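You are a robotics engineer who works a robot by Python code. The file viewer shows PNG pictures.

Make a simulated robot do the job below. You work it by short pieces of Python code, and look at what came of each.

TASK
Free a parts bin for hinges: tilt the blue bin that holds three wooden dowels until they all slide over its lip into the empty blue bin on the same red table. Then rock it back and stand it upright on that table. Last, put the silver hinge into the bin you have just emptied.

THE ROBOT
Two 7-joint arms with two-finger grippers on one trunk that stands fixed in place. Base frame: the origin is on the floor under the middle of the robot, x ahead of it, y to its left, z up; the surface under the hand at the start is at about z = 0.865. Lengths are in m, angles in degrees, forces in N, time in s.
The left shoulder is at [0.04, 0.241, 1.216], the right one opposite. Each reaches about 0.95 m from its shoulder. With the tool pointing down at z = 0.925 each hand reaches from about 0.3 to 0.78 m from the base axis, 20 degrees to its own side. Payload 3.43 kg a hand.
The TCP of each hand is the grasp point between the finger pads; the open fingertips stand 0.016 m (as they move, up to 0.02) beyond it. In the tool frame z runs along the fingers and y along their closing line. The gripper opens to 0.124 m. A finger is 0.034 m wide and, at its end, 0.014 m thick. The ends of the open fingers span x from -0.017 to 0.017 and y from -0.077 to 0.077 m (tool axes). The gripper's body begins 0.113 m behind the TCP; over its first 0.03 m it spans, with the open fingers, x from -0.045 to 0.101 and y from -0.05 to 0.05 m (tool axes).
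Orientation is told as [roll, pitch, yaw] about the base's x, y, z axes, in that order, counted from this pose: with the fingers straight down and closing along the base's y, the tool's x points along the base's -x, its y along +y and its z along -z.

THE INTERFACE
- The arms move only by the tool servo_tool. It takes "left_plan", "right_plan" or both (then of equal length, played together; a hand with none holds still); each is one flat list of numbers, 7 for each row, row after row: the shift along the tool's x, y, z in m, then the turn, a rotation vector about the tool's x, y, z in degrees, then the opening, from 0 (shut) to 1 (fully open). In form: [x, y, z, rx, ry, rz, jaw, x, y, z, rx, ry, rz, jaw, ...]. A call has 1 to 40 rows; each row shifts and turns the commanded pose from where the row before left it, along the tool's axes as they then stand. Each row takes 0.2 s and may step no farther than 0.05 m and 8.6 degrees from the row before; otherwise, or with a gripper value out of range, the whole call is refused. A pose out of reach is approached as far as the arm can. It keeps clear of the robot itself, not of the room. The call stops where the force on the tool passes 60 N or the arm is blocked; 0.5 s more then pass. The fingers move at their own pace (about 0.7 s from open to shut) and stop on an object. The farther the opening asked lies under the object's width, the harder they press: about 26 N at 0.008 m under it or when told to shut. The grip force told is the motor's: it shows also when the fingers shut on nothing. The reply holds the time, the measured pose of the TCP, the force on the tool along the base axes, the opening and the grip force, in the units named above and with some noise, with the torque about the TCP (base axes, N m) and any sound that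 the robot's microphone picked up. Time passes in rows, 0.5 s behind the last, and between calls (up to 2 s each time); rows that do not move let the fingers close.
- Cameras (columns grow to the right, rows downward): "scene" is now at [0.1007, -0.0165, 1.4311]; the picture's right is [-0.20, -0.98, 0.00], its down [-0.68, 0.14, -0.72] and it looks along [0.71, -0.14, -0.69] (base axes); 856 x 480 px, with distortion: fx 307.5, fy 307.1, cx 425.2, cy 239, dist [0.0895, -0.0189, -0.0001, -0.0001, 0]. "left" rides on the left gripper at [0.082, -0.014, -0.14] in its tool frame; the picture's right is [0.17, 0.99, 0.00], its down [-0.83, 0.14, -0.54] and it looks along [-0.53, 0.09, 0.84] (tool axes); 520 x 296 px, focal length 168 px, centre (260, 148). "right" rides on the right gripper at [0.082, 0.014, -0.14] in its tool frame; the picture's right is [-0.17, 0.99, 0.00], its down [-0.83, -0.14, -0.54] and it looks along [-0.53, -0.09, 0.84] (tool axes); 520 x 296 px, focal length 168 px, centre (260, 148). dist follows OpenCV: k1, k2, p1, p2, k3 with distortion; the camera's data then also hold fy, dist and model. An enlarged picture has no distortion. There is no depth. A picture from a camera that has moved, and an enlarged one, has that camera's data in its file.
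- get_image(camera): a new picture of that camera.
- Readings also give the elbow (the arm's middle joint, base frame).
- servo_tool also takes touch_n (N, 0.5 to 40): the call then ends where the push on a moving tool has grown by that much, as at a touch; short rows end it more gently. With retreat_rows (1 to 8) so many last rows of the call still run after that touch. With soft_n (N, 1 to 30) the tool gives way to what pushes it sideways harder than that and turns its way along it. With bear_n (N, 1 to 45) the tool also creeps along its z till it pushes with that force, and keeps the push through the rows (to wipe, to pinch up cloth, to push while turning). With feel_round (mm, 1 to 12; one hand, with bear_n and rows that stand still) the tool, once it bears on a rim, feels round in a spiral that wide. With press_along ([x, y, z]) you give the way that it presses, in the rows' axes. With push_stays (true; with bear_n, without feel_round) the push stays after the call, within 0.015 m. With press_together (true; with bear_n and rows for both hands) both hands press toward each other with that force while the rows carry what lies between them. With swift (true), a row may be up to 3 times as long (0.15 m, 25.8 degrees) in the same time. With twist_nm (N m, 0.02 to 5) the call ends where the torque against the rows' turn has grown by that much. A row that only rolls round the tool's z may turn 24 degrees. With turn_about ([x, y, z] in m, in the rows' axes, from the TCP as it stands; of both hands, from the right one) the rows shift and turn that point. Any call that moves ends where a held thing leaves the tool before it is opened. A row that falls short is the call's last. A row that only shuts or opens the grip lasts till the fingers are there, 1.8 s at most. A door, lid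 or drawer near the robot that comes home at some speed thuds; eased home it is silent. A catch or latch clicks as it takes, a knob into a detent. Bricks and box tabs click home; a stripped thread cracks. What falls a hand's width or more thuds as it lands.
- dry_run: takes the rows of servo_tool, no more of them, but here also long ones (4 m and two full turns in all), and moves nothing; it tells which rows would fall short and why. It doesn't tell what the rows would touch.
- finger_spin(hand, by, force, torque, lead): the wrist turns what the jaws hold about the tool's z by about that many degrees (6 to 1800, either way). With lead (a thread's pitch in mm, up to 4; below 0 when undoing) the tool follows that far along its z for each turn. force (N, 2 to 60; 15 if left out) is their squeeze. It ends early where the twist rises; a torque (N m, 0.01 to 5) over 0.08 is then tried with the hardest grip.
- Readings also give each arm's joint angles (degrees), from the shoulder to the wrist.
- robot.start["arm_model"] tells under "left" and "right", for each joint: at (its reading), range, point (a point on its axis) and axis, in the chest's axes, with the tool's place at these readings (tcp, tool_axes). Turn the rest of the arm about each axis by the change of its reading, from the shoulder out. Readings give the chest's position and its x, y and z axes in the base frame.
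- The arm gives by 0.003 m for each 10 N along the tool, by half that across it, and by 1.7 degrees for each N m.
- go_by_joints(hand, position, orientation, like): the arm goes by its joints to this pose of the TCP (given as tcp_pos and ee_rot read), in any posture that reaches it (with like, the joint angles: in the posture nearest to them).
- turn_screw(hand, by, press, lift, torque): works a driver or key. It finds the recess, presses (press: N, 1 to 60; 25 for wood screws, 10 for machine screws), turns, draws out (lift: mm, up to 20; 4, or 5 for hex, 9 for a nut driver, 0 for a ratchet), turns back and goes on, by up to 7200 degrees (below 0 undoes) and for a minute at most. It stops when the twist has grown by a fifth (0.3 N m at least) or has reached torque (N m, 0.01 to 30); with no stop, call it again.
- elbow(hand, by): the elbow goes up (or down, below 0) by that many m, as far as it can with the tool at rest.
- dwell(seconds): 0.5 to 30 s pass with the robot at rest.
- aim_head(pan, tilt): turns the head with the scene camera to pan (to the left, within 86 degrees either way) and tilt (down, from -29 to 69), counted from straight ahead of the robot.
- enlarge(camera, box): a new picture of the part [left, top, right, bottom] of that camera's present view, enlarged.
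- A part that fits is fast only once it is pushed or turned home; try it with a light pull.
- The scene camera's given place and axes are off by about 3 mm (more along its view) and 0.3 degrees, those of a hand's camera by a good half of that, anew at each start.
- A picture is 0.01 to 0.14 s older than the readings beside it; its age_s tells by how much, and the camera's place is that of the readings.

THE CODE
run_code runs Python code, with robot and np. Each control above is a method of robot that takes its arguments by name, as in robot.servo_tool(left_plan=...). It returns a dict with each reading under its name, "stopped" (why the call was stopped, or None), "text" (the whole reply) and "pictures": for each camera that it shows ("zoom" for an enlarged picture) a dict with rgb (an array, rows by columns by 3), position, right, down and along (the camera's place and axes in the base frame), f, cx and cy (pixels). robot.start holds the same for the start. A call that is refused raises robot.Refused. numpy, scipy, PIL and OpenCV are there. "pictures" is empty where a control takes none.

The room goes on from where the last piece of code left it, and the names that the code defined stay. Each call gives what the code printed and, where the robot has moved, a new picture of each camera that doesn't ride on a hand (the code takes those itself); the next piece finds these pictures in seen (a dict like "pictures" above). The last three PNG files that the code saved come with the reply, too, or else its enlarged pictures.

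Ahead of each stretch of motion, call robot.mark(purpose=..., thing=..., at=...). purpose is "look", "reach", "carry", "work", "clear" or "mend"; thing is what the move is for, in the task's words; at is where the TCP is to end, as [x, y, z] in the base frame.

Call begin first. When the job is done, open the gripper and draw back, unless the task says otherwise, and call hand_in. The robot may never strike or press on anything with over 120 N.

Request:
begin()

```text
The code runs in /workdir/runs/start0.
clock: 0.0
left_tcp_pos: [0.3074, 0.1475, 1.3663]
left_ee_rot: [-0.1, 0.0, 1.7]
left_force: [0.3, 0.5, 0.1]
left_ft_torque: [0.01, 0.0, -0.02]
left_opening: 0.1239
left_grasp_force: 0.1
left_joint angles: [141.5, 36.9, -84.1, 102.6, -97.8, 147.4, -158.9]
left_elbow: [0.2319, 0.4375, 1.4614]
right_tcp_pos: [0.3273, -0.0952, 1.3512]
right_ee_rot: [0.1, 0.1, 1.6]
right_force: [1.0, -0.2, -0.7]
right_ft_torque: [0.01, 0.04, 0.0]
right_opening: 0.1238
right_grasp_force: 0.1
right_joint angles: [138.1, 29.6, -83.5, 99.7, -95.0, 139.9, -154.1]
right_elbow: [0.2607, -0.394, 1.4645]
chest position: [0.001, -0.0004, 1.2154]
chest axes: [[1.0, 0.0, 0.0], [0.0, 1.0, 0.0], [0.0, 0.0, 1.0]]
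head pan, tilt: [-11.5, 43.7]
at 0 s; pictures: scene
```

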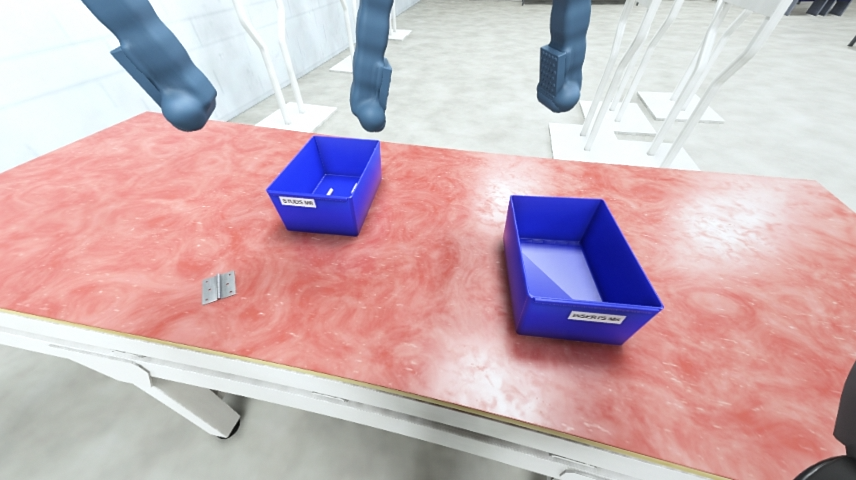

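```python
import numpy as np, cv2
from PIL import Image
print(robot.start.keys())
print(robot.start["arm_model"])
sc=robot.start["pictures"]["scene"]
print({k:v for k,v in sc.items() if k!='rgb'})
z1=robot.enlarge(camera="scene",box=[250,120,400,250])
z2=robot.enlarge(camera="scene",box=[480,180,680,360])
z3=robot.enlarge(camera="scene",box=[180,250,260,320])
for i,z in enumerate([z1,z2,z3]):
    p=z["pictures"]["zoom"]; print(p['rgb'].shape,{k:v for k,v in p.items() if k!='rgb'})
    Image.fromarray(p['rgb']).save(f"z{i}.png")
```

```text
dict_keys(['stopped', 'text', 'clock', 'left_tcp_pos', 'left_ee_rot', 'left_force', 'left_ft_torque', 'left_opening', 'left_grasp_force', 'left_joint angles', 'left_elbow', 'right_tcp_pos', 'right_ee_rot', 'right_force', 'right_ft_torque', 'right_opening', 'right_grasp_force', 'right_joint angles', 'right_elbow', 'chest position', 'chest axes', 'head pan, tilt', 'pictures', 'arm_model'])
{'left': {'at': [141.55, 36.91, -84.1, 102.63, -97.8, 147.42, -158.92], 'range': [[-66.0, 170.0], [-23.0, 147.0], [-147.0, 147.0], [2.0, 144.0], [-164.0, 164.0], [-164.0, 164.0], [-172.0, 172.0]], 'point': [[0.04, 0.1683, 0.0], [0.04, 0.2412, 0.0], [0.0946, 0.3072, 0.0688], [0.2312, 0.4364, 0.246], [0.267, 0.3526, 0.3093], [0.3067, 0.1473, 0.3957], [0.3067, 0.1473, 0.3407]], 'axis': [[0.0, -1.0, 0.0], [-0.7831, 0.0, 0.6219], [-0.4973, -0.6005, -0.6262], [0.8173, -0.0822, -0.5703], [-0.1752, 0.9074, -0.3819], [0.2872, 0.8171, 0.4999], [0.0001, 0.0003, 1.0]], 'slides': [False, False, False, False, False, False, False], 'tcp': [0.3067, 0.1472, 0.1507], 'tool_axes': [[-0.9996, -0.0298, 0.0001], [-0.0298, 0.9996, -0.0003], [-0.0001, -0.0003, -1.0]]}, 'right': {'at': [138.07, 29.56, -83.52, 99.67, -94.98, 139.86, -154.13], 'range': [[-66.0, 170.0], [-23.0,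 147.0], [-147.0, 147.0], [2.0, 144.0], [-164.0, 164.0], [-164.0, 164.0], [-172.0, 172.0]], 'point': [[0.04, -0.1684, 0.0], [0.04, -0.2413, 0.0], [0.1039, -0.2955, 0.0711], [0.2605, -0.3949, 0.2508], [0.2949, -0.3061, 0.3076], [0.3271, -0.0946, 0.3812], [0.3271, -0.0944, 0.3262]], 'axis': [[0.0, -1.0, 0.0], [0.7439, 0.0, -0.6682], [0.5813, -0.4933, 0.6471], [-0.7764, -0.0982, 0.6226], [0.1426, 0.9348, 0.3252], [-0.3999, 0.7693, -0.4982], [-0.0004, 0.0023, -1.0]], 'slides': [False, False, False, False, False, False, False], 'tcp': [0.327, -0.094, 0.1362], 'tool_axes': [[-0.9996, -0.0282, 0.0003], [-0.0282, 0.9996, 0.0023], [-0.0004, 0.0023, -1.0]]}}
{'position': array([ 0.1007, -0.0165,  1.4311]), 'right': array([-0.2   , -0.9798,  0.    ]), 'down': array([-0.6766,  0.1381, -0.7233]), 'along': array([ 0.7087, -0.1446, -0.6906]), 'f': 307.5, 'cx': 425.2, 'cy': 239.0, 'fy': 307.1, 'dist': array([ 0.0895, -0.0189, -0.0001, -0.0001,  0.    ]), 'model': 'radial', 'age_s': 0.032}
(479, 856, 3) {'position': array([ 0.1007, -0.0165,  1.4311]), 'right': array([-0.2   , -0.9798,  0.    ]), 'down': array([-0.6766,  0.1381, -0.7233]), 'along': array([ 0.7087, -0.1446, -0.6906]), 'f': 1145.6, 'cx': 792.2, 'cy': 438.0, 'age_s': 0.032}
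(479, 856, 3) {'position': array([ 0.1007, -0.0165,  1.4311]), 'right': array([-0.2   , -0.9798,  0.    ]), 'down': array([-0.6766,  0.1381, -0.7233]), 'along': array([ 0.7087, -0.1446, -0.6906]), 'f': 827.5, 'cx': 28.5, 'cy': 158.0, 'age_s': 0.032}
(479, 856, 3) {'position': array([ 0.1007, -0.0165,  1.4311]), 'right': array([-0.2   , -0.9798,  0.    ]), 'down': array([-0.6766,  0.1381, -0.7233]), 'along': array([ 0.7087, -0.1446, -0.6906]), 'f': 2157.2, 'cx': 1813.8, 'cy': -74.1, 'age_s': 0.032}
at 0 s; pictures: z0.png, z1.png, z2.png
```

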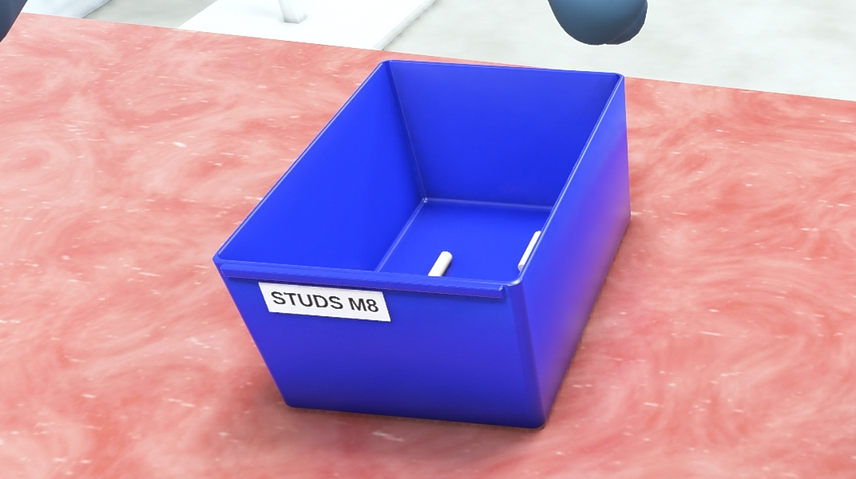

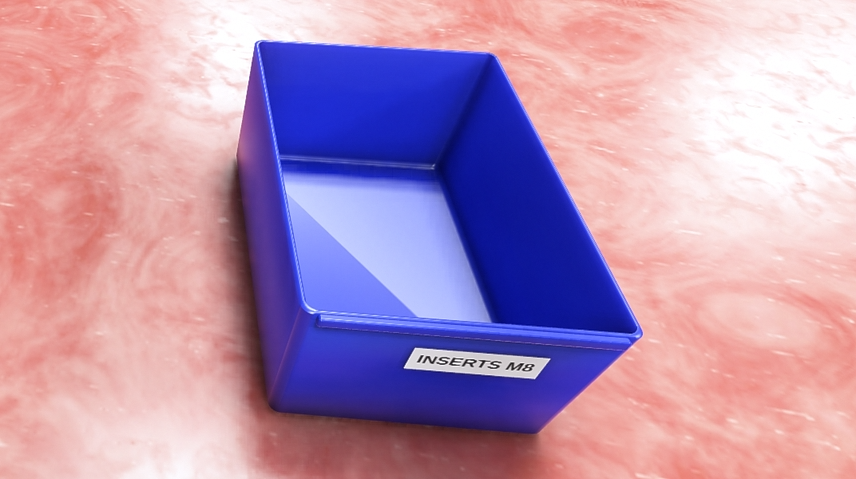

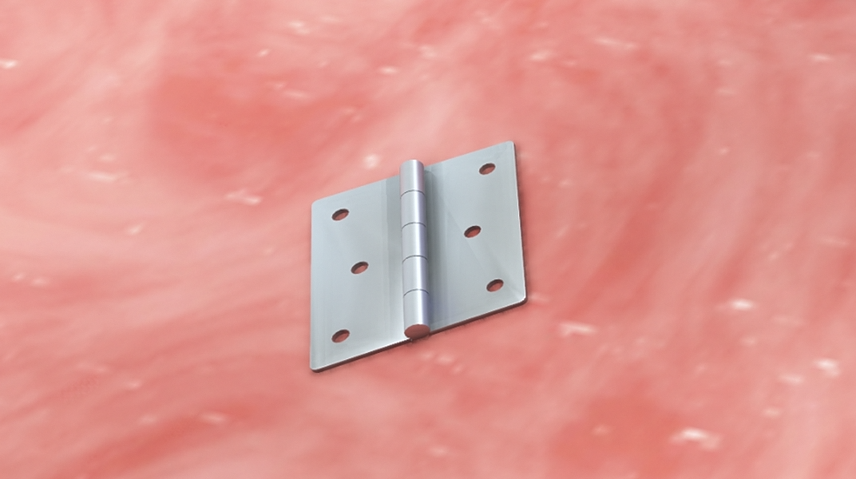

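```python
L0=robot.get_image(camera="left")["pictures"]["left"]
R0=robot.get_image(camera="right")["pictures"]["right"]
for n,p in (("L0",L0),("R0",R0)):
    print({k:v for k,v in p.items() if k!='rgb'})
    Image.fromarray(p['rgb']).resize((1040,592),Image.LANCZOS).save(n+".png")
```

```text
{'position': array([0.2256, 0.1323, 1.5063]), 'right': array([-1.955e-01,  9.807e-01,  1.000e-04]), 'down': array([0.8261, 0.1647, 0.5389]), 'along': array([ 0.5285,  0.1055, -0.8423]), 'f': 168.2, 'cx': 260.0, 'cy': 148.0, 'age_s': 0.035}
{'position': array([ 0.2446, -0.0834,  1.4903]), 'right': array([1.368e-01, 9.906e-01, 8.000e-04]), 'down': array([ 0.8348, -0.1157,  0.5381]), 'along': array([ 0.5331, -0.073 , -0.8428]), 'f': 168.2, 'cx': 260.0, 'cy': 148.0, 'age_s': 0.039}
at 0 s; pictures: L0.png, R0.png
```

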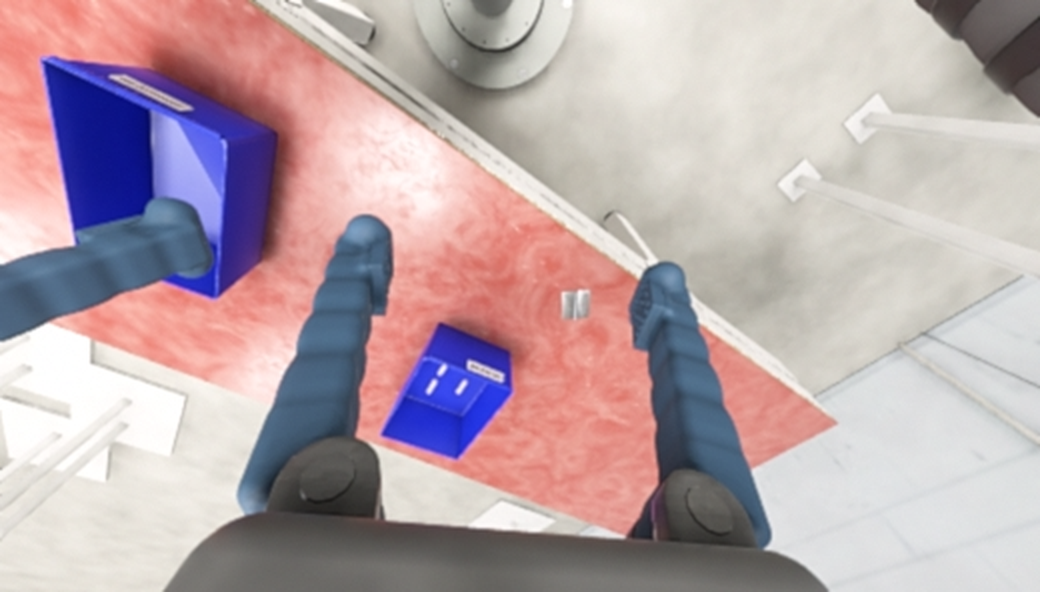

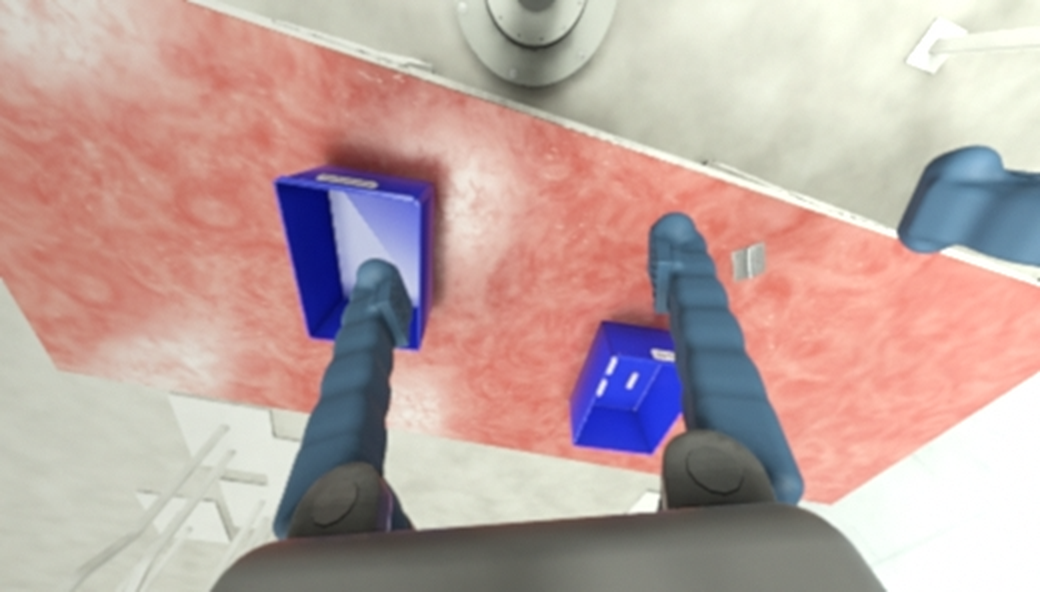

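```python
Z={'s_src':z1["pictures"]["zoom"],'s_dst':z2["pictures"]["zoom"],'s_h':z3["pictures"]["zoom"]}
Z['l_src']=robot.enlarge(camera="left",box=[180,155,270,235])["pictures"]["zoom"]
Z['r_src']=robot.enlarge(camera="right",box=[275,155,355,235])["pictures"]["zoom"]
Z['r_dst']=robot.enlarge(camera="right",box=[125,75,235,185])["pictures"]["zoom"]
for n in ['l_src','r_src','r_dst']:
    p=Z[n]; print(p['rgb'].shape,{k:v for k,v in p.items() if k!='rgb'})
    Image.fromarray(p['rgb']).save(n+".png")
```

```text
(296, 520, 3) {'position': array([0.2256, 0.1323, 1.5063]), 'right': array([-1.955e-01,  9.807e-01,  1.000e-04]), 'down': array([0.8261, 0.1647, 0.5389]), 'along': array([ 0.5285,  0.1055, -0.8423]), 'f': 622.4, 'cx': 389.5, 'cy': -25.9, 'age_s': 0.035}
(296, 520, 3) {'position': array([ 0.2446, -0.0834,  1.4903]), 'right': array([1.368e-01, 9.906e-01, 8.000e-04]), 'down': array([ 0.8348, -0.1157,  0.5381]), 'along': array([ 0.5331, -0.073 , -0.8428]), 'f': 622.4, 'cx': 56.5, 'cy': -25.9, 'age_s': 0.039}
(296, 520, 3) {'position': array([ 0.2446, -0.0834,  1.4903]), 'right': array([1.368e-01, 9.906e-01, 8.000e-04]), 'down': array([ 0.8348, -0.1157,  0.5381]), 'along': array([ 0.5331, -0.073 , -0.8428]), 'f': 452.6, 'cx': 475.3, 'cy': 196.4, 'age_s': 0.039}
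at 0 s; pictures: l_src.png, r_src.png, r_dst.png
```

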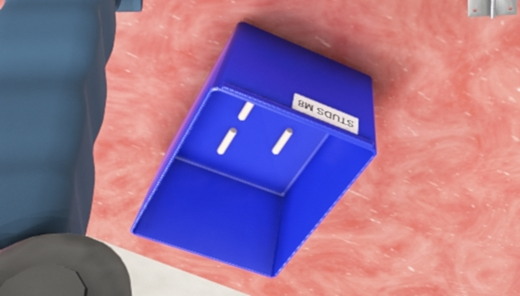

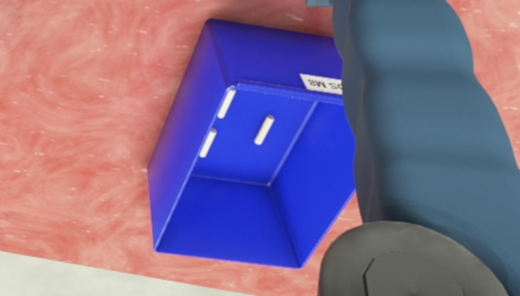

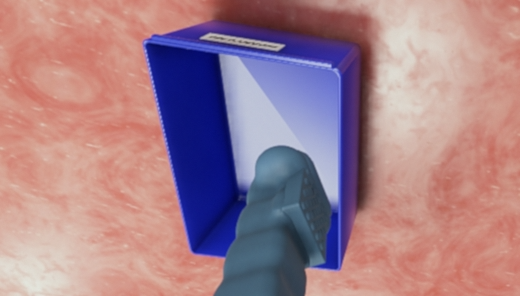

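```python
np.set_printoptions(precision=4,suppress=True)
def ray(p,u,v):
    if 'dist' in p:
        K=np.array([[p['f'],0,p['cx']],[0,p.get('fy',p['f']),p['cy']],[0,0,1]])
        x,y=cv2.undistortPoints(np.array([[[u,v]]],float),K,np.array(p['dist'])).ravel()
    else:
        x,y=(u-p['cx'])/p['f'],(v-p['cy'])/p['f']
    d=p['along']+x*p['right']+y*p['down']
    return np.array(p['position']),d/np.linalg.norm(d)
def onz(p,u,v,z):
    o,d=ray(p,u,v); return o+d*(z-o[2])/d[2]
def tri(*obs):
    A=np.zeros((3,3));b=np.zeros(3);rs=[]
    for p,u,v in obs:
        o,d=ray(p,u,v);M=np.eye(3)-np.outer(d,d);A+=M;b+=M@o;rs.append((o,M))
    X=np.linalg.solve(A,b)
    return X,np.array([np.linalg.norm(M@(X-o)) for o,M in rs])
def proj(p,X):
    d=np.array(X)-p['position'];x=d@p['right']/(d@p['along']);y=d@p['down']/(d@p['along'])
    if 'dist' in p:
        k=p['dist'];r2=x*x+y*y;s=1+k[0]*r2+k[1]*r2*r2;x*=s;y*=s
    return np.array([p['cx']+p['f']*x,p['cy']+p.get('fy',p['f'])*y])
S,Ls,Rs=Z['s_src'],Z['l_src'],Z['r_src']
print('src rim FL',tri((S,214,260),(Ls,377,152)))
print('src rim FR',tri((S,519,284),(Ls,211,88),(Rs,231,84)))
print('src rim BR',tri((S,624,74),(Ls,131,232),(Rs,154,251)))
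print('src rim BL',tri((S,385,60),(Ls,274,277),(Rs,301,267)))
print('src bot FR',tri((S,543,428),(Ls,241,21),(Rs,209,18)))
print('src bot FL',tri((S,287,405),(Ls,372,77)))
print('src floor BL',tri((S,425,200),(Ls,283,194),(Rs,270,185)))
D,Rd=Z['s_dst'],Z['r_dst']
print('dst FL',tri((D,305,311),(Rd,341,70)))
print('dst FR',tri((D,642,336),(Rd,144,41)))
print('dst BL',tri((D,257,41),(Rd,340,269)))
print('dst BR',tri((D,495,53),(Rd,191,252)))
print('dst bot FL',tri((D,272,410),(Rd,359,45)))
print('dst bot FR',tri((D,538,433),(Rd,215,21)))
for n,(u,v) in dict(FL=(287,405),FR=(543,428),BR=(631,212)).items(): print('src bot',n,onz(S,u,v,0.865))
for n,(u,v) in dict(FL=(272,410),FR=(538,433),BL=(237,160)).items(): print('dst bot',n,onz(D,u,v,0.865))
H=Z['s_h']
for n,(u,v) in dict(BL=(311,202),BR=(514,140),FR=(527,299),FL=(310,372),kb=(412,165),kf=(417,331)).items(): print('h',n,onz(H,u,v,0.867))
for uv in [(0,309),(200,350),(400,393),(700,470),(147,112),(400,143),(815,181)]: print(uv,onz(sc,*uv,0.865))
```

```text
src rim FL (array([0.7991, 0.2328, 0.9911]), array([0.0017, 0.0017]))
src rim FR (array([0.717 , 0.0354, 1.0026]), array([0.0026, 0.005 , 0.0031]))
src rim BR (array([ 1.0076, -0.059 ,  0.9945]), array([0.0017, 0.0029, 0.0014]))
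src rim BL (array([1.0705, 0.1362, 0.9957]), array([0.0014, 0.0033, 0.0019]))
src bot FR (array([0.7328, 0.0405, 0.8636]), array([0.0024, 0.0031, 0.0021]))
src bot FL (array([0.798 , 0.2237, 0.861 ]), array([0.0022, 0.0022]))
src floor BL (array([1.0574, 0.13  , 0.8682]), array([0.0027, 0.0029, 0.001 ]))
dst FL (array([ 0.3728, -0.2503,  0.9977]), array([0.001, 0.001]))
dst FR (array([ 0.3148, -0.4496,  0.9947]), array([0.0006, 0.0006]))
dst BL (array([ 0.6509, -0.3354,  0.9991]), array([0.0003, 0.0003]))
dst BR (array([ 0.5912, -0.5306,  1.0003]), array([0.0001, 0.0001]))
dst bot FL (array([ 0.3795, -0.2618,  0.8591]), array([0.0002, 0.0002]))
dst bot FR (array([ 0.3214, -0.4418,  0.8639]), array([0.0024, 0.0024]))
src bot FL [0.7907 0.2231 0.865 ]
src bot FR [0.7279 0.0392 0.865 ]
src bot BR [ 0.9999 -0.0516  0.865 ]
dst bot FL [ 0.3765 -0.2594  0.865 ]
dst bot FR [ 0.32   -0.4434  0.865 ]
dst bot BL [ 0.6376 -0.3363  0.865 ]
h BL [0.6491 0.3837 0.867 ]
h BR [0.6646 0.3235 0.867 ]
h FR [0.5924 0.3042 0.867 ]
h FL [0.5762 0.3642 0.867 ]
h kb [0.6596 0.3549 0.867 ]
h kf [0.5861 0.3355 0.867 ]
(0, 309) [0.6527 0.7374 0.865 ]
(200, 350) [0.471  0.3376 0.865 ]
(400, 393) [ 0.3131 -0.0155  0.865 ]
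(700, 470) [ 0.1344 -0.4239  0.865 ]
(147, 112) [1.6788 0.8609 0.865 ]
(400, 143) [ 1.2347 -0.1473  0.865 ]
(815, 181) [ 0.6947 -1.3295  0.865 ]
at 0 s; pictures: none, as the robot has not moved
```

```python
print('dowel1 ends',tri((S,446,255),(Ls,276,152),(Rs,258,142)), tri((Ls,289,131),(Rs,270,118)))
print('dowel2 ends',tri((Ls,221,152),(Rs,203,155)), tri((Ls,233,131),(Rs,213,131)))
print('dowel3 ends',tri((Ls,242,118),(Rs,221,116)), onz(Rs,232,91,0.872))
f1=robot.enlarge(camera="scene",box=[500,0,640,130])["pictures"]["zoom"]
f2=robot.enlarge(camera="scene",box=[310,10,440,140])["pictures"]["zoom"]
f3=robot.enlarge(camera="scene",box=[80,0,240,140])["pictures"]["zoom"]
for n,p in (("f1",f1),("f2",f2),("f3",f3)):
    print({k:v for k,v in p.items() if k in('f','cx','cy')})
    Image.fromarray(p['rgb']).save(n+".png")
```

```text
dowel1 ends (array([0.962 , 0.1094, 0.8687]), array([0.0021, 0.0035, 0.0014])) (array([0.9077, 0.1222, 0.8767]), array([0.0018, 0.0018]))
dowel2 ends (array([0.9673, 0.0296, 0.8792]), array([0.0021, 0.0021])) (array([0.9205, 0.044 , 0.8789]), array([0.0021, 0.0021]))
dowel3 ends (array([0.892 , 0.0548, 0.8793]), array([0.0018, 0.0018])) [0.852  0.0705 0.872 ]
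{'f': 1187.9, 'cx': -107.3, 'cy': 882.6}
{'f': 1197.7, 'cx': 619.2, 'cy': 857.4}
{'f': 1105.6, 'cx': 1315.9, 'cy': 809.1}
at 0 s; pictures: f1.png, f2.png, f3.png
```

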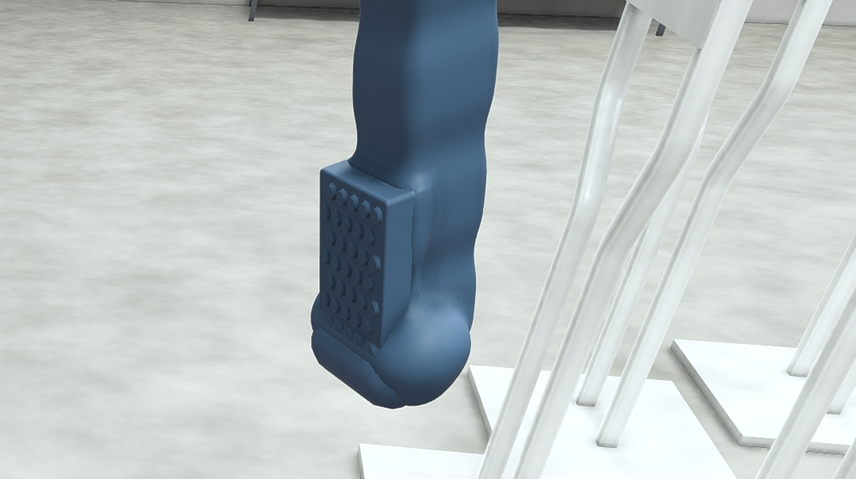

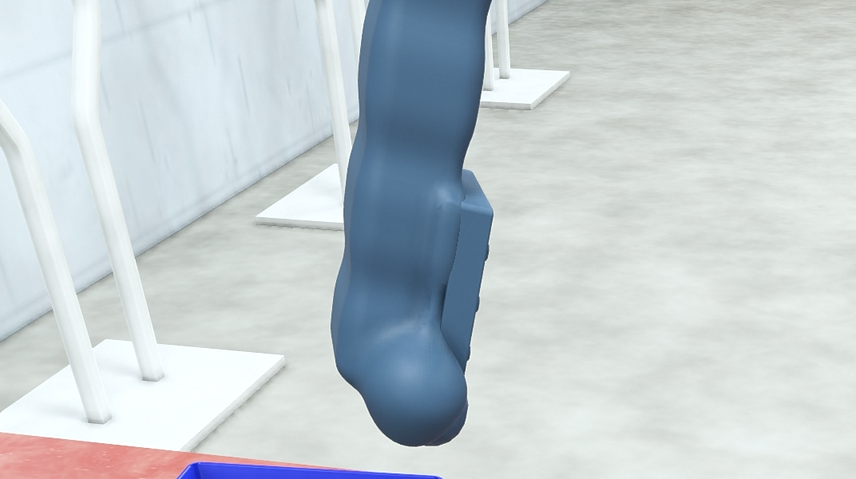

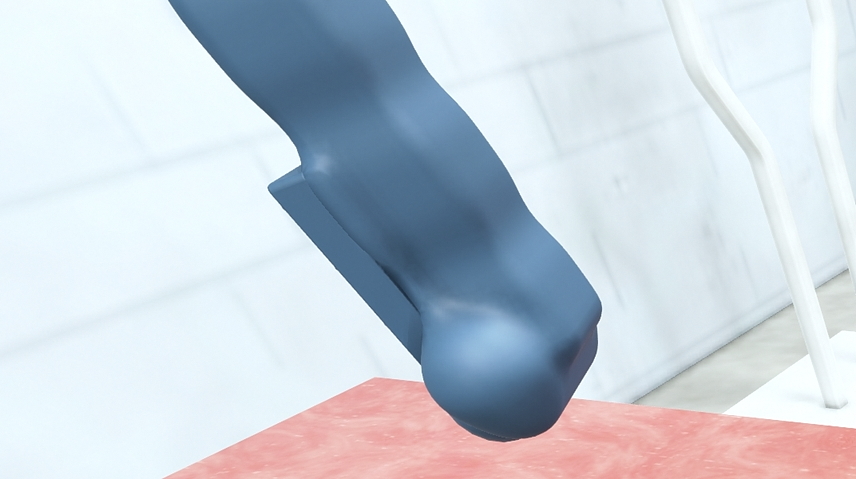

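```python
from scipy.spatial.transform import Rotation as Rot, Slerp
from scipy.optimize import least_squares
AM=robot.start["arm_model"]; CH=np.array(robot.start["chest position"])
RZ0=np.diag([-1.,1,-1])
def rpy2R(e): return Rot.from_euler('xyz',e,degrees=True).as_matrix()@RZ0
def R2rpy(R): return Rot.from_matrix(R@RZ0).as_euler('xyz',degrees=True)
def rv(ax,deg): ax=np.array(ax,float); return Rot.from_rotvec(ax/np.linalg.norm(ax)*np.radians(deg)).as_matrix()
def fk(hand,q):
    m=AM[hand];R=np.eye(3);t=np.zeros(3);pts=[];axs=[]
    for i in range(7):
        p=np.array(m['point'][i]);a=np.array(m['axis'][i])
        pts.append(R@p+t+CH);axs.append(R@a)
        Ri=rv(a,q[i]-m['at'][i]); t=t+R@(p-Ri@p); R=R@Ri
    return R@np.array(m['tcp'])+t+CH, R@np.array(m['tool_axes']).T, np.array(pts), np.array(axs)
def ik(hand,P,R,q0,it=60):
    q=np.array(q0,float);rg=np.array(AM[hand]['range'])
    for _ in range(it):
        p,Rc,pts,axs=fk(hand,q)
        e=np.r_[P-p,0.3*Rot.from_matrix(R@Rc.T).as_rotvec()]
        if np.linalg.norm(e)<1e-4: break
        J=np.array([np.r_[np.cross(axs[i],p-pts[i]),0.3*axs[i]] for i in range(7)]).T
        dq=J.T@np.linalg.solve(J@J.T+1e-4*np.eye(6),e)
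        q=np.clip(q+np.degrees(dq),rg[:,0],rg[:,1])
    return q,np.linalg.norm(e)
# box fits
def fitbox(obs,x0):
    def corners(x):
        cx,cy,yaw,L,W,zt=x
        f=np.array([np.cos(yaw),np.sin(yaw),0]);l=np.array([-f[1],f[0],0]);c=np.array([cx,cy,zt])
        return dict(FL=c-f*L/2+l*W/2,FR=c-f*L/2-l*W/2,BL=c+f*L/2+l*W/2,BR=c+f*L/2-l*W/2)
    def res(x):
        C=corners(x);r=[]
        for n,p,u,v in obs:
            o,d=ray(p,u,v);w=C[n]-o;r+=list(w-d*(w@d))
        r.append((x[5]-0.998)*1.0)
        return r
    s=least_squares(res,x0);return s.x,corners(s.x),np.abs(s.fun).max()
xs,Cs,e=fitbox([('FL',S,214,260),('FL',Ls,377,152),('FR',S,519,284),('FR',Ls,211,88),('FR',Rs,231,84),('BR',S,624,74),('BR',Ls,131,232),('BR',Rs,154,251),('BL',S,385,60),('BL',Ls,274,277),('BL',Rs,301,267)],[.9,.09,-.3,.3,.2,1])
print(xs,np.degrees(xs[2]),Cs,e)
xd,Cd,e=fitbox([('FL',D,305,311),('FL',Rd,341,70),('FR',D,642,336),('FR',Rd,144,41),('BL',D,257,41),('BL',Rd,340,269),('BR',D,495,53),('BR',Rd,191,252)],[.5,-.4,-.3,.3,.2,1])
print(xd,np.degrees(xd[2]),Cd,e)
```

```text
[ 0.8954  0.0858 -0.327   0.2942  0.2054  0.9977] -18.73630770088611 {'FL': array([0.7891, 0.2303, 0.9977]), 'FR': array([0.7232, 0.0358, 0.9977]), 'BL': array([1.0677, 0.1358, 0.9977]), 'BR': array([ 1.0017, -0.0587,  0.9977])} 0.003062759266764581
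[ 0.4829 -0.3915 -0.2962  0.2921  0.2052  0.998 ] -16.971837189547028 {'FL': array([ 0.3732, -0.2507,  0.998 ]), 'FR': array([ 0.3133, -0.4469,  0.998 ]), 'BL': array([ 0.6526, -0.336 ,  0.998 ]), 'BR': array([ 0.5927, -0.5322,  0.998 ])} 0.001353601672648544
at 0 s; pictures: none, as the robot has not moved
```

```python
ZT=0.998;ZB=0.863
def binT(x):
    T=np.eye(4);T[:3,:3]=rv([0,0,1],np.degrees(x[2]));T[:3,3]=[x[0],x[1],ZT];return T
Ts,Td=binT(xs),binT(xd);BL,BW,BH=0.293,0.205,0.135
def boxpts(T,t=0.0):
    P=[]
    for z,k in((0,0),(-BH,t)):
        for a,b in((-1,1),(-1,-1),(1,-1),(1,1)): P.append((T@[a*(BL/2-k),b*(BW/2-k),z,1])[:3])
    return np.array(P)
def draw(p,Ts_,scale=1,extra=[]):
    im=cv2.resize(p['rgb'],None,fx=scale,fy=scale,interpolation=cv2.INTER_CUBIC).copy()
    for T in Ts_:
        P=boxpts(T)
        for i,j in [(0,1),(1,2),(2,3),(3,0),(4,5),(5,6),(6,7),(7,4),(0,4),(1,5),(2,6),(3,7)]:
            pts=np.array([proj(p,P[i]+(P[j]-P[i])*s) for s in np.linspace(0,1,8)])*scale+(scale-1)/2
            cv2.polylines(im,[np.round(pts).astype(np.int32)],False,(0,255,0),1)
    for X in extra:
        cv2.circle(im,tuple(np.round(proj(p,X)*scale+(scale-1)/2).astype(int)),3,(255,255,0),-1)
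    return im
Image.fromarray(draw(S,[Ts])).save('o1.png');Image.fromarray(draw(D,[Td])).save('o2.png')
def mk(P,R):
    T=np.eye(4);T[:3,:3]=R;T[:3,3]=P;return T
def graspG(sf,a,d,flip=True,side=-1):
    a=np.radians(a);z=np.array([np.sin(a),0,-np.cos(a)]);x=np.array([np.cos(a),0,np.sin(a)])*(1 if flip else -1)
    return mk([sf,side*(BW/2-0.002),-d],np.c_[x,np.cross(z,x),z])
def interp(T0,T1,n,rvec=None):
    if rvec is None: rvec=Rot.from_matrix(T1[:3,:3]@T0[:3,:3].T).as_rotvec()
    return [mk(T0[:3,3]+(T1[:3,3]-T0[:3,3])*s,Rot.from_rotvec(rvec*s).as_matrix()@T0[:3,:3]) for s in np.linspace(0,1,n+1)[1:]]
def sim(hand,q,Tl,every=5):
    for i,T in enumerate(Tl):
        q,e=ik(hand,T[:3,3],T[:3,:3],q)
        if i%every==every-1 or i==len(Tl)-1 or e>2e-3:
            p,R,pts,_=fk(hand,q);print(i,np.round(q),'err %.4f'%e,'elb',pts[3].round(2),'wr',pts[5].round(2),'d %.3f'%np.linalg.norm(pts[5]-pts[1]))
    return q
T0=mk(robot.start['left_tcp_pos'],rpy2R(robot.start['left_ee_rot']))
G=graspG(-0.015,45,0.03)
Tg=Ts@G;print(Tg,R2rpy(Tg[:3,:3]))
Tpre=Tg.copy();Tpre[:3,3]+=[-0.06,0.02,0.1]
def pourT(roll,yaw,lip,pitch=0):
    R=rv([0,0,1],yaw)@rv([0,1,0],pitch)@rv([1,0,0],-roll)
    return mk(np.array(lip)-R@[0.024,BW/2,0],R)
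def lerp_tool(T0,T1,n,sgn):
    # swing + twist about tool z
    z0,z1=T0[:3,2],T1[:3,2];ax=np.cross(z0,z1);ang=np.degrees(np.arctan2(np.linalg.norm(ax),z0@z1))
    Rs=rv(ax,ang)@T0[:3,:3];M=Rs.T@T1[:3,:3];tw=np.degrees(np.arctan2(M[1,0],M[0,0]))
    if sgn and np.sign(tw)!=sgn: tw+=360*sgn
    print('twist',tw)
    return [mk(T0[:3,3]+(T1[:3,3]-T0[:3,3])*s,rv(ax,ang*s)@T0[:3,:3]@rv([0,0,1],tw*s)) for s in np.linspace(0,1,n+1)[1:]]
q0=np.array(AM['left']['at'])
for sg in(1,-1):
    print('sign',sg);q=sim('left',q0,lerp_tool(T0,Tpre,20,sg)+interp(Tpre,Tg,5))
```

```text
[[ 0.6696 -0.3212  0.6696  0.8489]
 [-0.2271 -0.947  -0.2271 -0.0045]
 [ 0.7071  0.     -0.7071  0.968 ]
 [ 0.      0.      0.      1.    ]] [  0.      45.     161.2637]
sign 1
twist 200.47511714498293
1 [ 140.   37.  -88.  104.  -96.  134. -172.] err 0.0070 elb [0.24 0.44 1.45] wr [0.34 0.14 1.58] d 0.481
2 [ 143.   36.  -96.  104.  -91.  124. -172.] err 0.0457 elb [0.23 0.43 1.46] wr [0.35 0.14 1.56] d 0.479
3 [ 142.   36.  -98.  104.  -90.  117. -172.] err 0.0870 elb [0.24 0.43 1.46] wr [0.37 0.13 1.55] d 0.478
4 [ 141.   35. -101.  104.  -90.  112. -172.] err 0.1287 elb [0.24 0.43 1.46] wr [0.38 0.13 1.53] d 0.478
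5 [ 140.   34. -103.  104.  -90.  106. -172.] err 0.1707 elb [0.25 0.42 1.46] wr [0.4  0.13 1.51] d 0.479
6 [ 139.   33. -106.  104.  -90.  100. -172.] err 0.2129 elb [0.26 0.42 1.46] wr [0.41 0.12 1.5 ] d 0.481
7 [ 139.   32. -109.  103.  -90.   94. -172.] err 0.2550 elb [0.26 0.41 1.45] wr [0.43 0.12 1.48] d 0.484
8 [ 138.   31. -111.  102.  -90.   88. -172.] err 0.2971 elb [0.27 0.4  1.45] wr [0.44 0.12 1.46] d 0.488
9 [ 137.   29. -114.  101.  -90.   82. -172.] err 0.3390 elb [0.28 0.39 1.45] wr [0.46 0.11 1.44] d 0.493
10 [ 136.   27. -117.  100.  -90.   76. -172.] err 0.3807 elb [0.29 0.38 1.45] wr [0.47 0.11 1.42] d 0.499
11 [ 135.   25. -120.   98.  -90.   70. -172.] err 0.4222 elb [0.3  0.37 1.45] wr [0.49 0.1  1.41] d 0.506
12 [ 133.   23. -122.   96.  -90.   64. -172.] err 0.4634 elb [0.3  0.36 1.44] wr [0.51 0.1  1.39] d 0.515
13 [ 132.   21. -125.   94.  -90.   59. -172.] err 0.5043 elb [0.31 0.35 1.44] wr [0.52 0.1  1.37] d 0.524
14 [ 130.   19. -128.   91.  -90.   53. -172.] err 0.5455 elb [0.32 0.33 1.43] wr [0.54 0.09 1.35] d 0.536
15 [ 133.   16. -138.   90.  -80.   32. -172.] err 0.4915 elb [0.32 0.32 1.44] wr [0.55 0.11 1.32] d 0.538
19 [ 104.   15. -111.   70. -117.   51.   35.] err 0.0000 elb [0.39 0.31 1.29] wr [0.62 0.07 1.24] d 0.609
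24 [  90.    3. -108.   42. -110.   43.   22.] err 0.0001 elb [0.41 0.23 1.2 ] wr [0.68 0.05 1.14] d 0.675
sign -1
twist -159.52488285501707
4 [ 125.   35.  -80.  104. -110.  130. -110.] err 0.0000 elb [0.3  0.43 1.4 ] wr [0.38 0.13 1.53] d 0.479
9 [ 109.   31.  -78.  101. -126.  116.  -66.] err 0.0000 elb [0.35 0.41 1.33] wr [0.46 0.11 1.44] d 0.494
14 [  92.   25.  -72.   91. -144.  102.  -27.] err 0.0000 elb [0.39 0.37 1.24] wr [0.54 0.09 1.35] d 0.536
19 [  76.   13.  -61.   70. -159.   83.    8.] err 0.0000 elb [0.4  0.3  1.15] wr [0.62 0.07 1.24] d 0.609
24 [  72.    0.  -58.   42. -156.   63.    2.] err 0.0001 elb [0.4  0.22 1.12] wr [0.68 0.05 1.14] d 0.675
at 0 s; pictures: o1.png, o2.png
```

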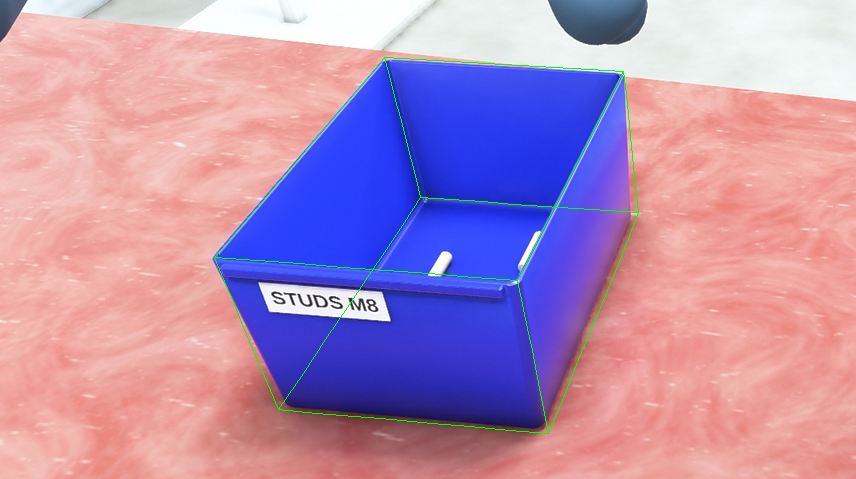

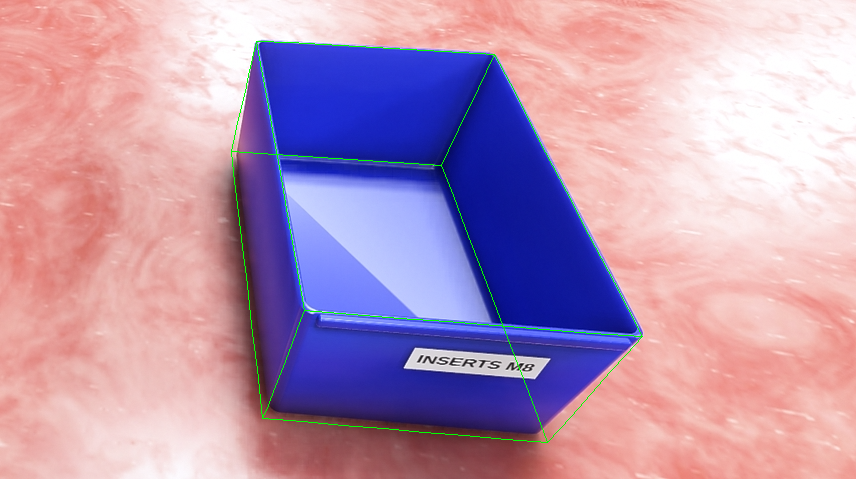

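```python
def rows_from(Tstart,Tl,jaw):
    rows=[];Tp=Tstart
    for i,T in enumerate(Tl):
        dT=np.linalg.inv(Tp)@T
        rows+=list(dT[:3,3])+list(np.degrees(Rot.from_matrix(dT[:3,:3]).as_rotvec()))+[float(jaw[i] if np.ndim(jaw) else jaw)]
        Tp=T
    return [float(v) for v in rows]
def pourB(roll,ld,zl,yaw=None,fd=0.0):
    yaw=np.degrees(xd[2]) if yaw is None else yaw
    lip=(Td@[fd,ld,0,1])[:3];lip[2]=zl
    return pourT(roll,yaw,lip)
for yaw in(-17,-30):
    print('YAW',yaw)
    B1=Ts.copy();B1[:3,3]+=[-0.03,0,0.07]
    keys=[B1,pourB(15,0.30,1.16,yaw,0.08),pourB(45,0.08,1.125,yaw),pourB(75,-0.04,1.06,yaw),pourB(90,-0.045,1.025,yaw),pourB(115,-0.04,1.025,yaw),pourB(125,-0.04,1.025,yaw)]
    Tl=[];Tp=Tg
    for B in keys: Tl+=interp(Tp,B@G,8);Tp=B@G
    q=np.array([72,0,-58,42,-156,63,2.]);sim('left',q,Tl,every=8)
    print([ (B@G)[:3,3].round(3) for B in keys])
    seq=lerp_tool(T0,Tpre,8,-1)+[Tg]+[B@G for B in keys]
    r=robot.dry_run(left_plan=rows_from(T0,seq,0.5));print(r['text'])
print(r.keys())
```

```text
YAW -17
7 [  76.    7.  -60.   58. -158.   75.    6.] err 0.0000 elb [0.4  0.26 1.14] wr [0.65 0.05 1.21] d 0.643
15 [  93.  -18.  -70.   74. -164.  101.   45.] err 0.0001 elb [0.38 0.1  1.24] wr [ 0.4  -0.22  1.35] d 0.597
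18 [  94.  -23.  -68.   74. -162.   95.   58.] err 0.0032 elb [0.37 0.07 1.25] wr [ 0.36 -0.24  1.36] d 0.598
19 [  97.  -23.  -71.   73. -157.   90.   66.] err 0.0125 elb [0.36 0.07 1.27] wr [ 0.35 -0.25  1.37] d 0.599
20 [ 102.  -23.  -75.   73. -150.   83.   76.] err 0.0207 elb [0.36 0.07 1.29] wr [ 0.34 -0.25  1.37] d 0.600
21 [ 107.  -23.  -79.   72. -144.   76.   85.] err 0.0323 elb [0.35 0.07 1.32] wr [ 0.34 -0.26  1.37] d 0.602
22 [ 112.  -23.  -83.   71. -138.   69.   94.] err 0.0490 elb [0.34 0.07 1.34] wr [ 0.33 -0.26  1.38] d 0.605
23 [ 117.  -23.  -86.   71. -133.   63.  103.] err 0.0709 elb [0.33 0.07 1.37] wr [ 0.33 -0.26  1.39] d 0.607
24 [ 118.  -23.  -88.   72. -134.   58.  110.] err 0.0635 elb [0.33 0.07 1.37] wr [ 0.33 -0.27  1.38] d 0.603
25 [ 117.  -23.  -89.   73. -136.   55.  117.] err 0.0584 elb [0.33 0.07 1.37] wr [ 0.32 -0.27  1.37] d 0.600
26 [ 116.  -23.  -89.   74. -140.   53.  123.] err 0.0549 elb [0.33 0.07 1.36] wr [ 0.32 -0.27  1.36] d 0.596
27 [ 115.  -23.  -90.   75. -144.   52.  128.] err 0.0530 elb [0.34 0.07 1.35] wr [ 0.32 -0.26  1.35] d 0.593
28 [ 113.  -23.  -90.   76. -149.   51.  134.] err 0.0526 elb [0.34 0.07 1.34] wr [ 0.32 -0.26  1.34] d 0.591
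29 [ 111.  -23.  -90.   76. -154.   50.  139.] err 0.0538 elb [0.34 0.07 1.33] wr [ 0.32 -0.26  1.33] d 0.589
30 [ 109.  -23.  -90.   77. -160.   50.  145.] err 0.0565 elb [0.35 0.07 1.32] wr [ 0.32 -0.26  1.31] d 0.588
31 [ 109.  -23.  -91.   77. -164.   48.  153.] err 0.0607 elb [0.35 0.07 1.32] wr [ 0.33 -0.26  1.3 ] d 0.587
32 [ 114.  -23.  -97.   79. -164.   45.  167.] err 0.0526 elb [0.34 0.07 1.35] wr [ 0.32 -0.26  1.3 ] d 0.581
33 [ 115.  -23.  -98.   80. -164.   46.  172.] err 0.0521 elb [0.34 0.07 1.35] wr [ 0.32 -0.26  1.29] d 0.575
34 [ 112.  -23.  -97.   82. -164.   47.  172.] err 0.0610 elb [0.34 0.07 1.33] wr [ 0.31 -0.26  1.27] d 0.569
35 [ 110.  -23.  -97.   84. -164.   49.  172.] err 0.0789 elb [0.35 0.07 1.32] wr [ 0.3  -0.26  1.26] d 0.562
36 [ 107.  -22.  -96.   86. -164.   50.  172.] err 0.0995 elb [0.35 0.07 1.31] wr [ 0.3  -0.25  1.25] d 0.555
37 [ 105.  -21.  -96.   88. -164.   52.  172.] err 0.1194 elb [0.36 0.08 1.3 ] wr [ 0.3  -0.24  1.25] d 0.547
38 [ 103.  -20.  -95.   90. -164.   53.  172.] err 0.1387 elb [0.37 0.09 1.29] wr [ 0.29 -0.24  1.24] d 0.540
39 [ 101.  -19.  -95.   92. -164.   55.  172.] err 0.1575 elb [0.37 0.09 1.28] wr [ 0.29 -0.23  1.23] d 0.531
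40 [  98.  -16.  -94.   96. -164.   57.  172.] err 0.1857 elb [0.38 0.11 1.26] wr [ 0.29 -0.21  1.23] d 0.517
41 [  95.  -14.  -93.   99. -164.   59.  172.] err 0.2127 elb [0.39 0.12 1.25] wr [ 0.29 -0.2   1.22] d 0.502
42 [  92.  -12.  -92.  103. -164.   60.  172.] err 0.2387 elb [0.39 0.13 1.23] wr [ 0.28 -0.18  1.21] d 0.487
43 [  89.  -10.  -91.  106. -164.   62.  172.] err 0.2635 elb [0.4  0.15 1.21] wr [ 0.28 -0.17  1.21] d 0.471
44 [  86.   -8.  -90.  109. -164.   63.  172.] err 0.2872 elb [0.4  0.16 1.19] wr [ 0.28 -0.15  1.2 ] d 0.456
45 [  83.   -6.  -88.  112. -164.   64.  172.] err 0.3095 elb [0.4  0.17 1.17] wr [ 0.27 -0.13  1.2 ] d 0.442
46 [  79.   -4.  -87.  115. -164.   64.  172.] err 0.3302 elb [0.4  0.18 1.15] wr [ 0.27 -0.12  1.19] d 0.428
47 [  75.   -2.  -85.  118. -164.   64.  172.] err 0.3489 elb [0.39 0.19 1.12] wr [ 0.27 -0.11  1.19] d 0.416
48 [  73.   -2.  -84.  119. -164.   64.  172.] err 0.3567 elb [0.39 0.2  1.11] wr [ 0.27 -0.1   1.18] d 0.411
49 [  71.   -1.  -83.  120. -164.   64.  172.] err 0.3641 elb [0.39 0.2  1.1 ] wr [ 0.26 -0.1   1.18] d 0.407
50 [  68.   -1.  -82.  120. -164.   63.  172.] err 0.3710 elb [0.38 0.2  1.08] wr [ 0.26 -0.09  1.18] d 0.403
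51 [  66.   -1.  -80.  121. -164.   63.  172.] err 0.3771 elb [0.38 0.2  1.07] wr [ 0.26 -0.09  1.18] d 0.400
52 [  63.   -1.  -79.  121. -164.   62.  172.] err 0.3825 elb [0.37 0.2  1.05] wr [ 0.26 -0.09  1.17] d 0.398
53 [  17.  -23.  -46.  100. -164.   25.   87.] err 0.0450 elb [0.16 0.08 0.91] wr [ 0.34 -0.13  1.09] d 0.496
54 [  17.  -23.  -46.  100. -164.   23.   88.] err 0.0405 elb [0.16 0.08 0.91] wr [ 0.34 -0.13  1.09] d 0.496
55 [  17.  -23.  -46.  100. -164.   21.   89.] err 0.0320 elb [0.16 0.08 0.91] wr [ 0.34 -0.13  1.09] d 0.496
[array([ 0.819, -0.005,  1.038]), array([ 0.55 , -0.311,  1.184]), array([ 0.421, -0.461,  1.247]), array([ 0.41 , -0.496,  1.248]), array([ 0.424, -0.452,  1.228]), array([ 0.451, -0.362,  1.222]), array([ 0.461, -0.33 ,  1.208])]
twist -159.52488285501707
left hand would fall short: row 12, 13, 14, 15, 16 (row 12: the arm would meet the other arm; short by 0.184 m and 26.0 degrees; another posture of the arm reaches the last pose)
YAW -30
7 [  76.    7.  -60.   58. -158.   75.    6.] err 0.0000 elb [0.4  0.26 1.14] wr [0.65 0.05 1.21] d 0.643
15 [  86.  -12.  -64.   89. -164.  103.   34.] err 0.0001 elb [0.39 0.14 1.2 ] wr [ 0.38 -0.16  1.35] d 0.544
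21 [  87.  -23.  -62.   84. -159.   89.   60.] err 0.0036 elb [0.37 0.07 1.21] wr [ 0.33 -0.22  1.37] d 0.563
22 [  92.  -23.  -66.   82. -153.   81.   69.] err 0.0065 elb [0.37 0.07 1.24] wr [ 0.32 -0.23  1.37] d 0.568
23 [  97.  -23.  -70.   81. -147.   73.   79.] err 0.0111 elb [0.36 0.07 1.27] wr [ 0.31 -0.24  1.37] d 0.573
24 [  96.  -23.  -71.   81. -146.   69.   84.] err 0.0034 elb [0.36 0.07 1.26] wr [ 0.31 -0.24  1.36] d 0.572
29 [  87.  -23.  -71.   81. -153.   53.  101.] err 0.0025 elb [0.37 0.07 1.21] wr [ 0.33 -0.24  1.31] d 0.571
30 [  86.  -23.  -72.   81. -154.   50.  106.] err 0.0034 elb [0.37 0.07 1.2 ] wr [ 0.33 -0.25  1.3 ] d 0.573
31 [  85.  -23.  -73.   80. -156.   46.  112.] err 0.0048 elb [0.37 0.07 1.2 ] wr [ 0.33 -0.25  1.29] d 0.574
38 [  68.  -19.  -68.   87. -164.   40.  113.] err 0.0034 elb [0.36 0.1  1.1 ] wr [ 0.35 -0.21  1.24] d 0.549
39 [  64.  -19.  -65.   88. -164.   40.  109.] err 0.0031 elb [0.35 0.09 1.08] wr [ 0.36 -0.2   1.23] d 0.546
47 [  46.  -12.  -57.   94. -157.   20.  113.] err 0.0000 elb [0.3  0.14 0.98] wr [ 0.4  -0.14  1.15] d 0.522
55 [  40.  -10.  -55.   94. -152.    9.  116.] err 0.0001 elb [0.29 0.15 0.96] wr [ 0.4  -0.12  1.11] d 0.524
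[array([ 0.819, -0.005,  1.038]), array([ 0.511, -0.285,  1.184]), array([ 0.39 , -0.438,  1.247]), array([ 0.397, -0.481,  1.248]), array([ 0.421, -0.441,  1.228]), array([ 0.467, -0.359,  1.222]), array([ 0.483, -0.331,  1.208])]
twist -159.52488285501707
left hand would fall short: row 11, 12, 13, 14 (row 11: the arm would meet the other arm; short by 0.027 m and 1.0 degrees; another posture of the arm reaches the last pose)
dict_keys(['stopped', 'text', 'left hand would fall short', 'pictures'])
at 0 s; pictures: scene
```

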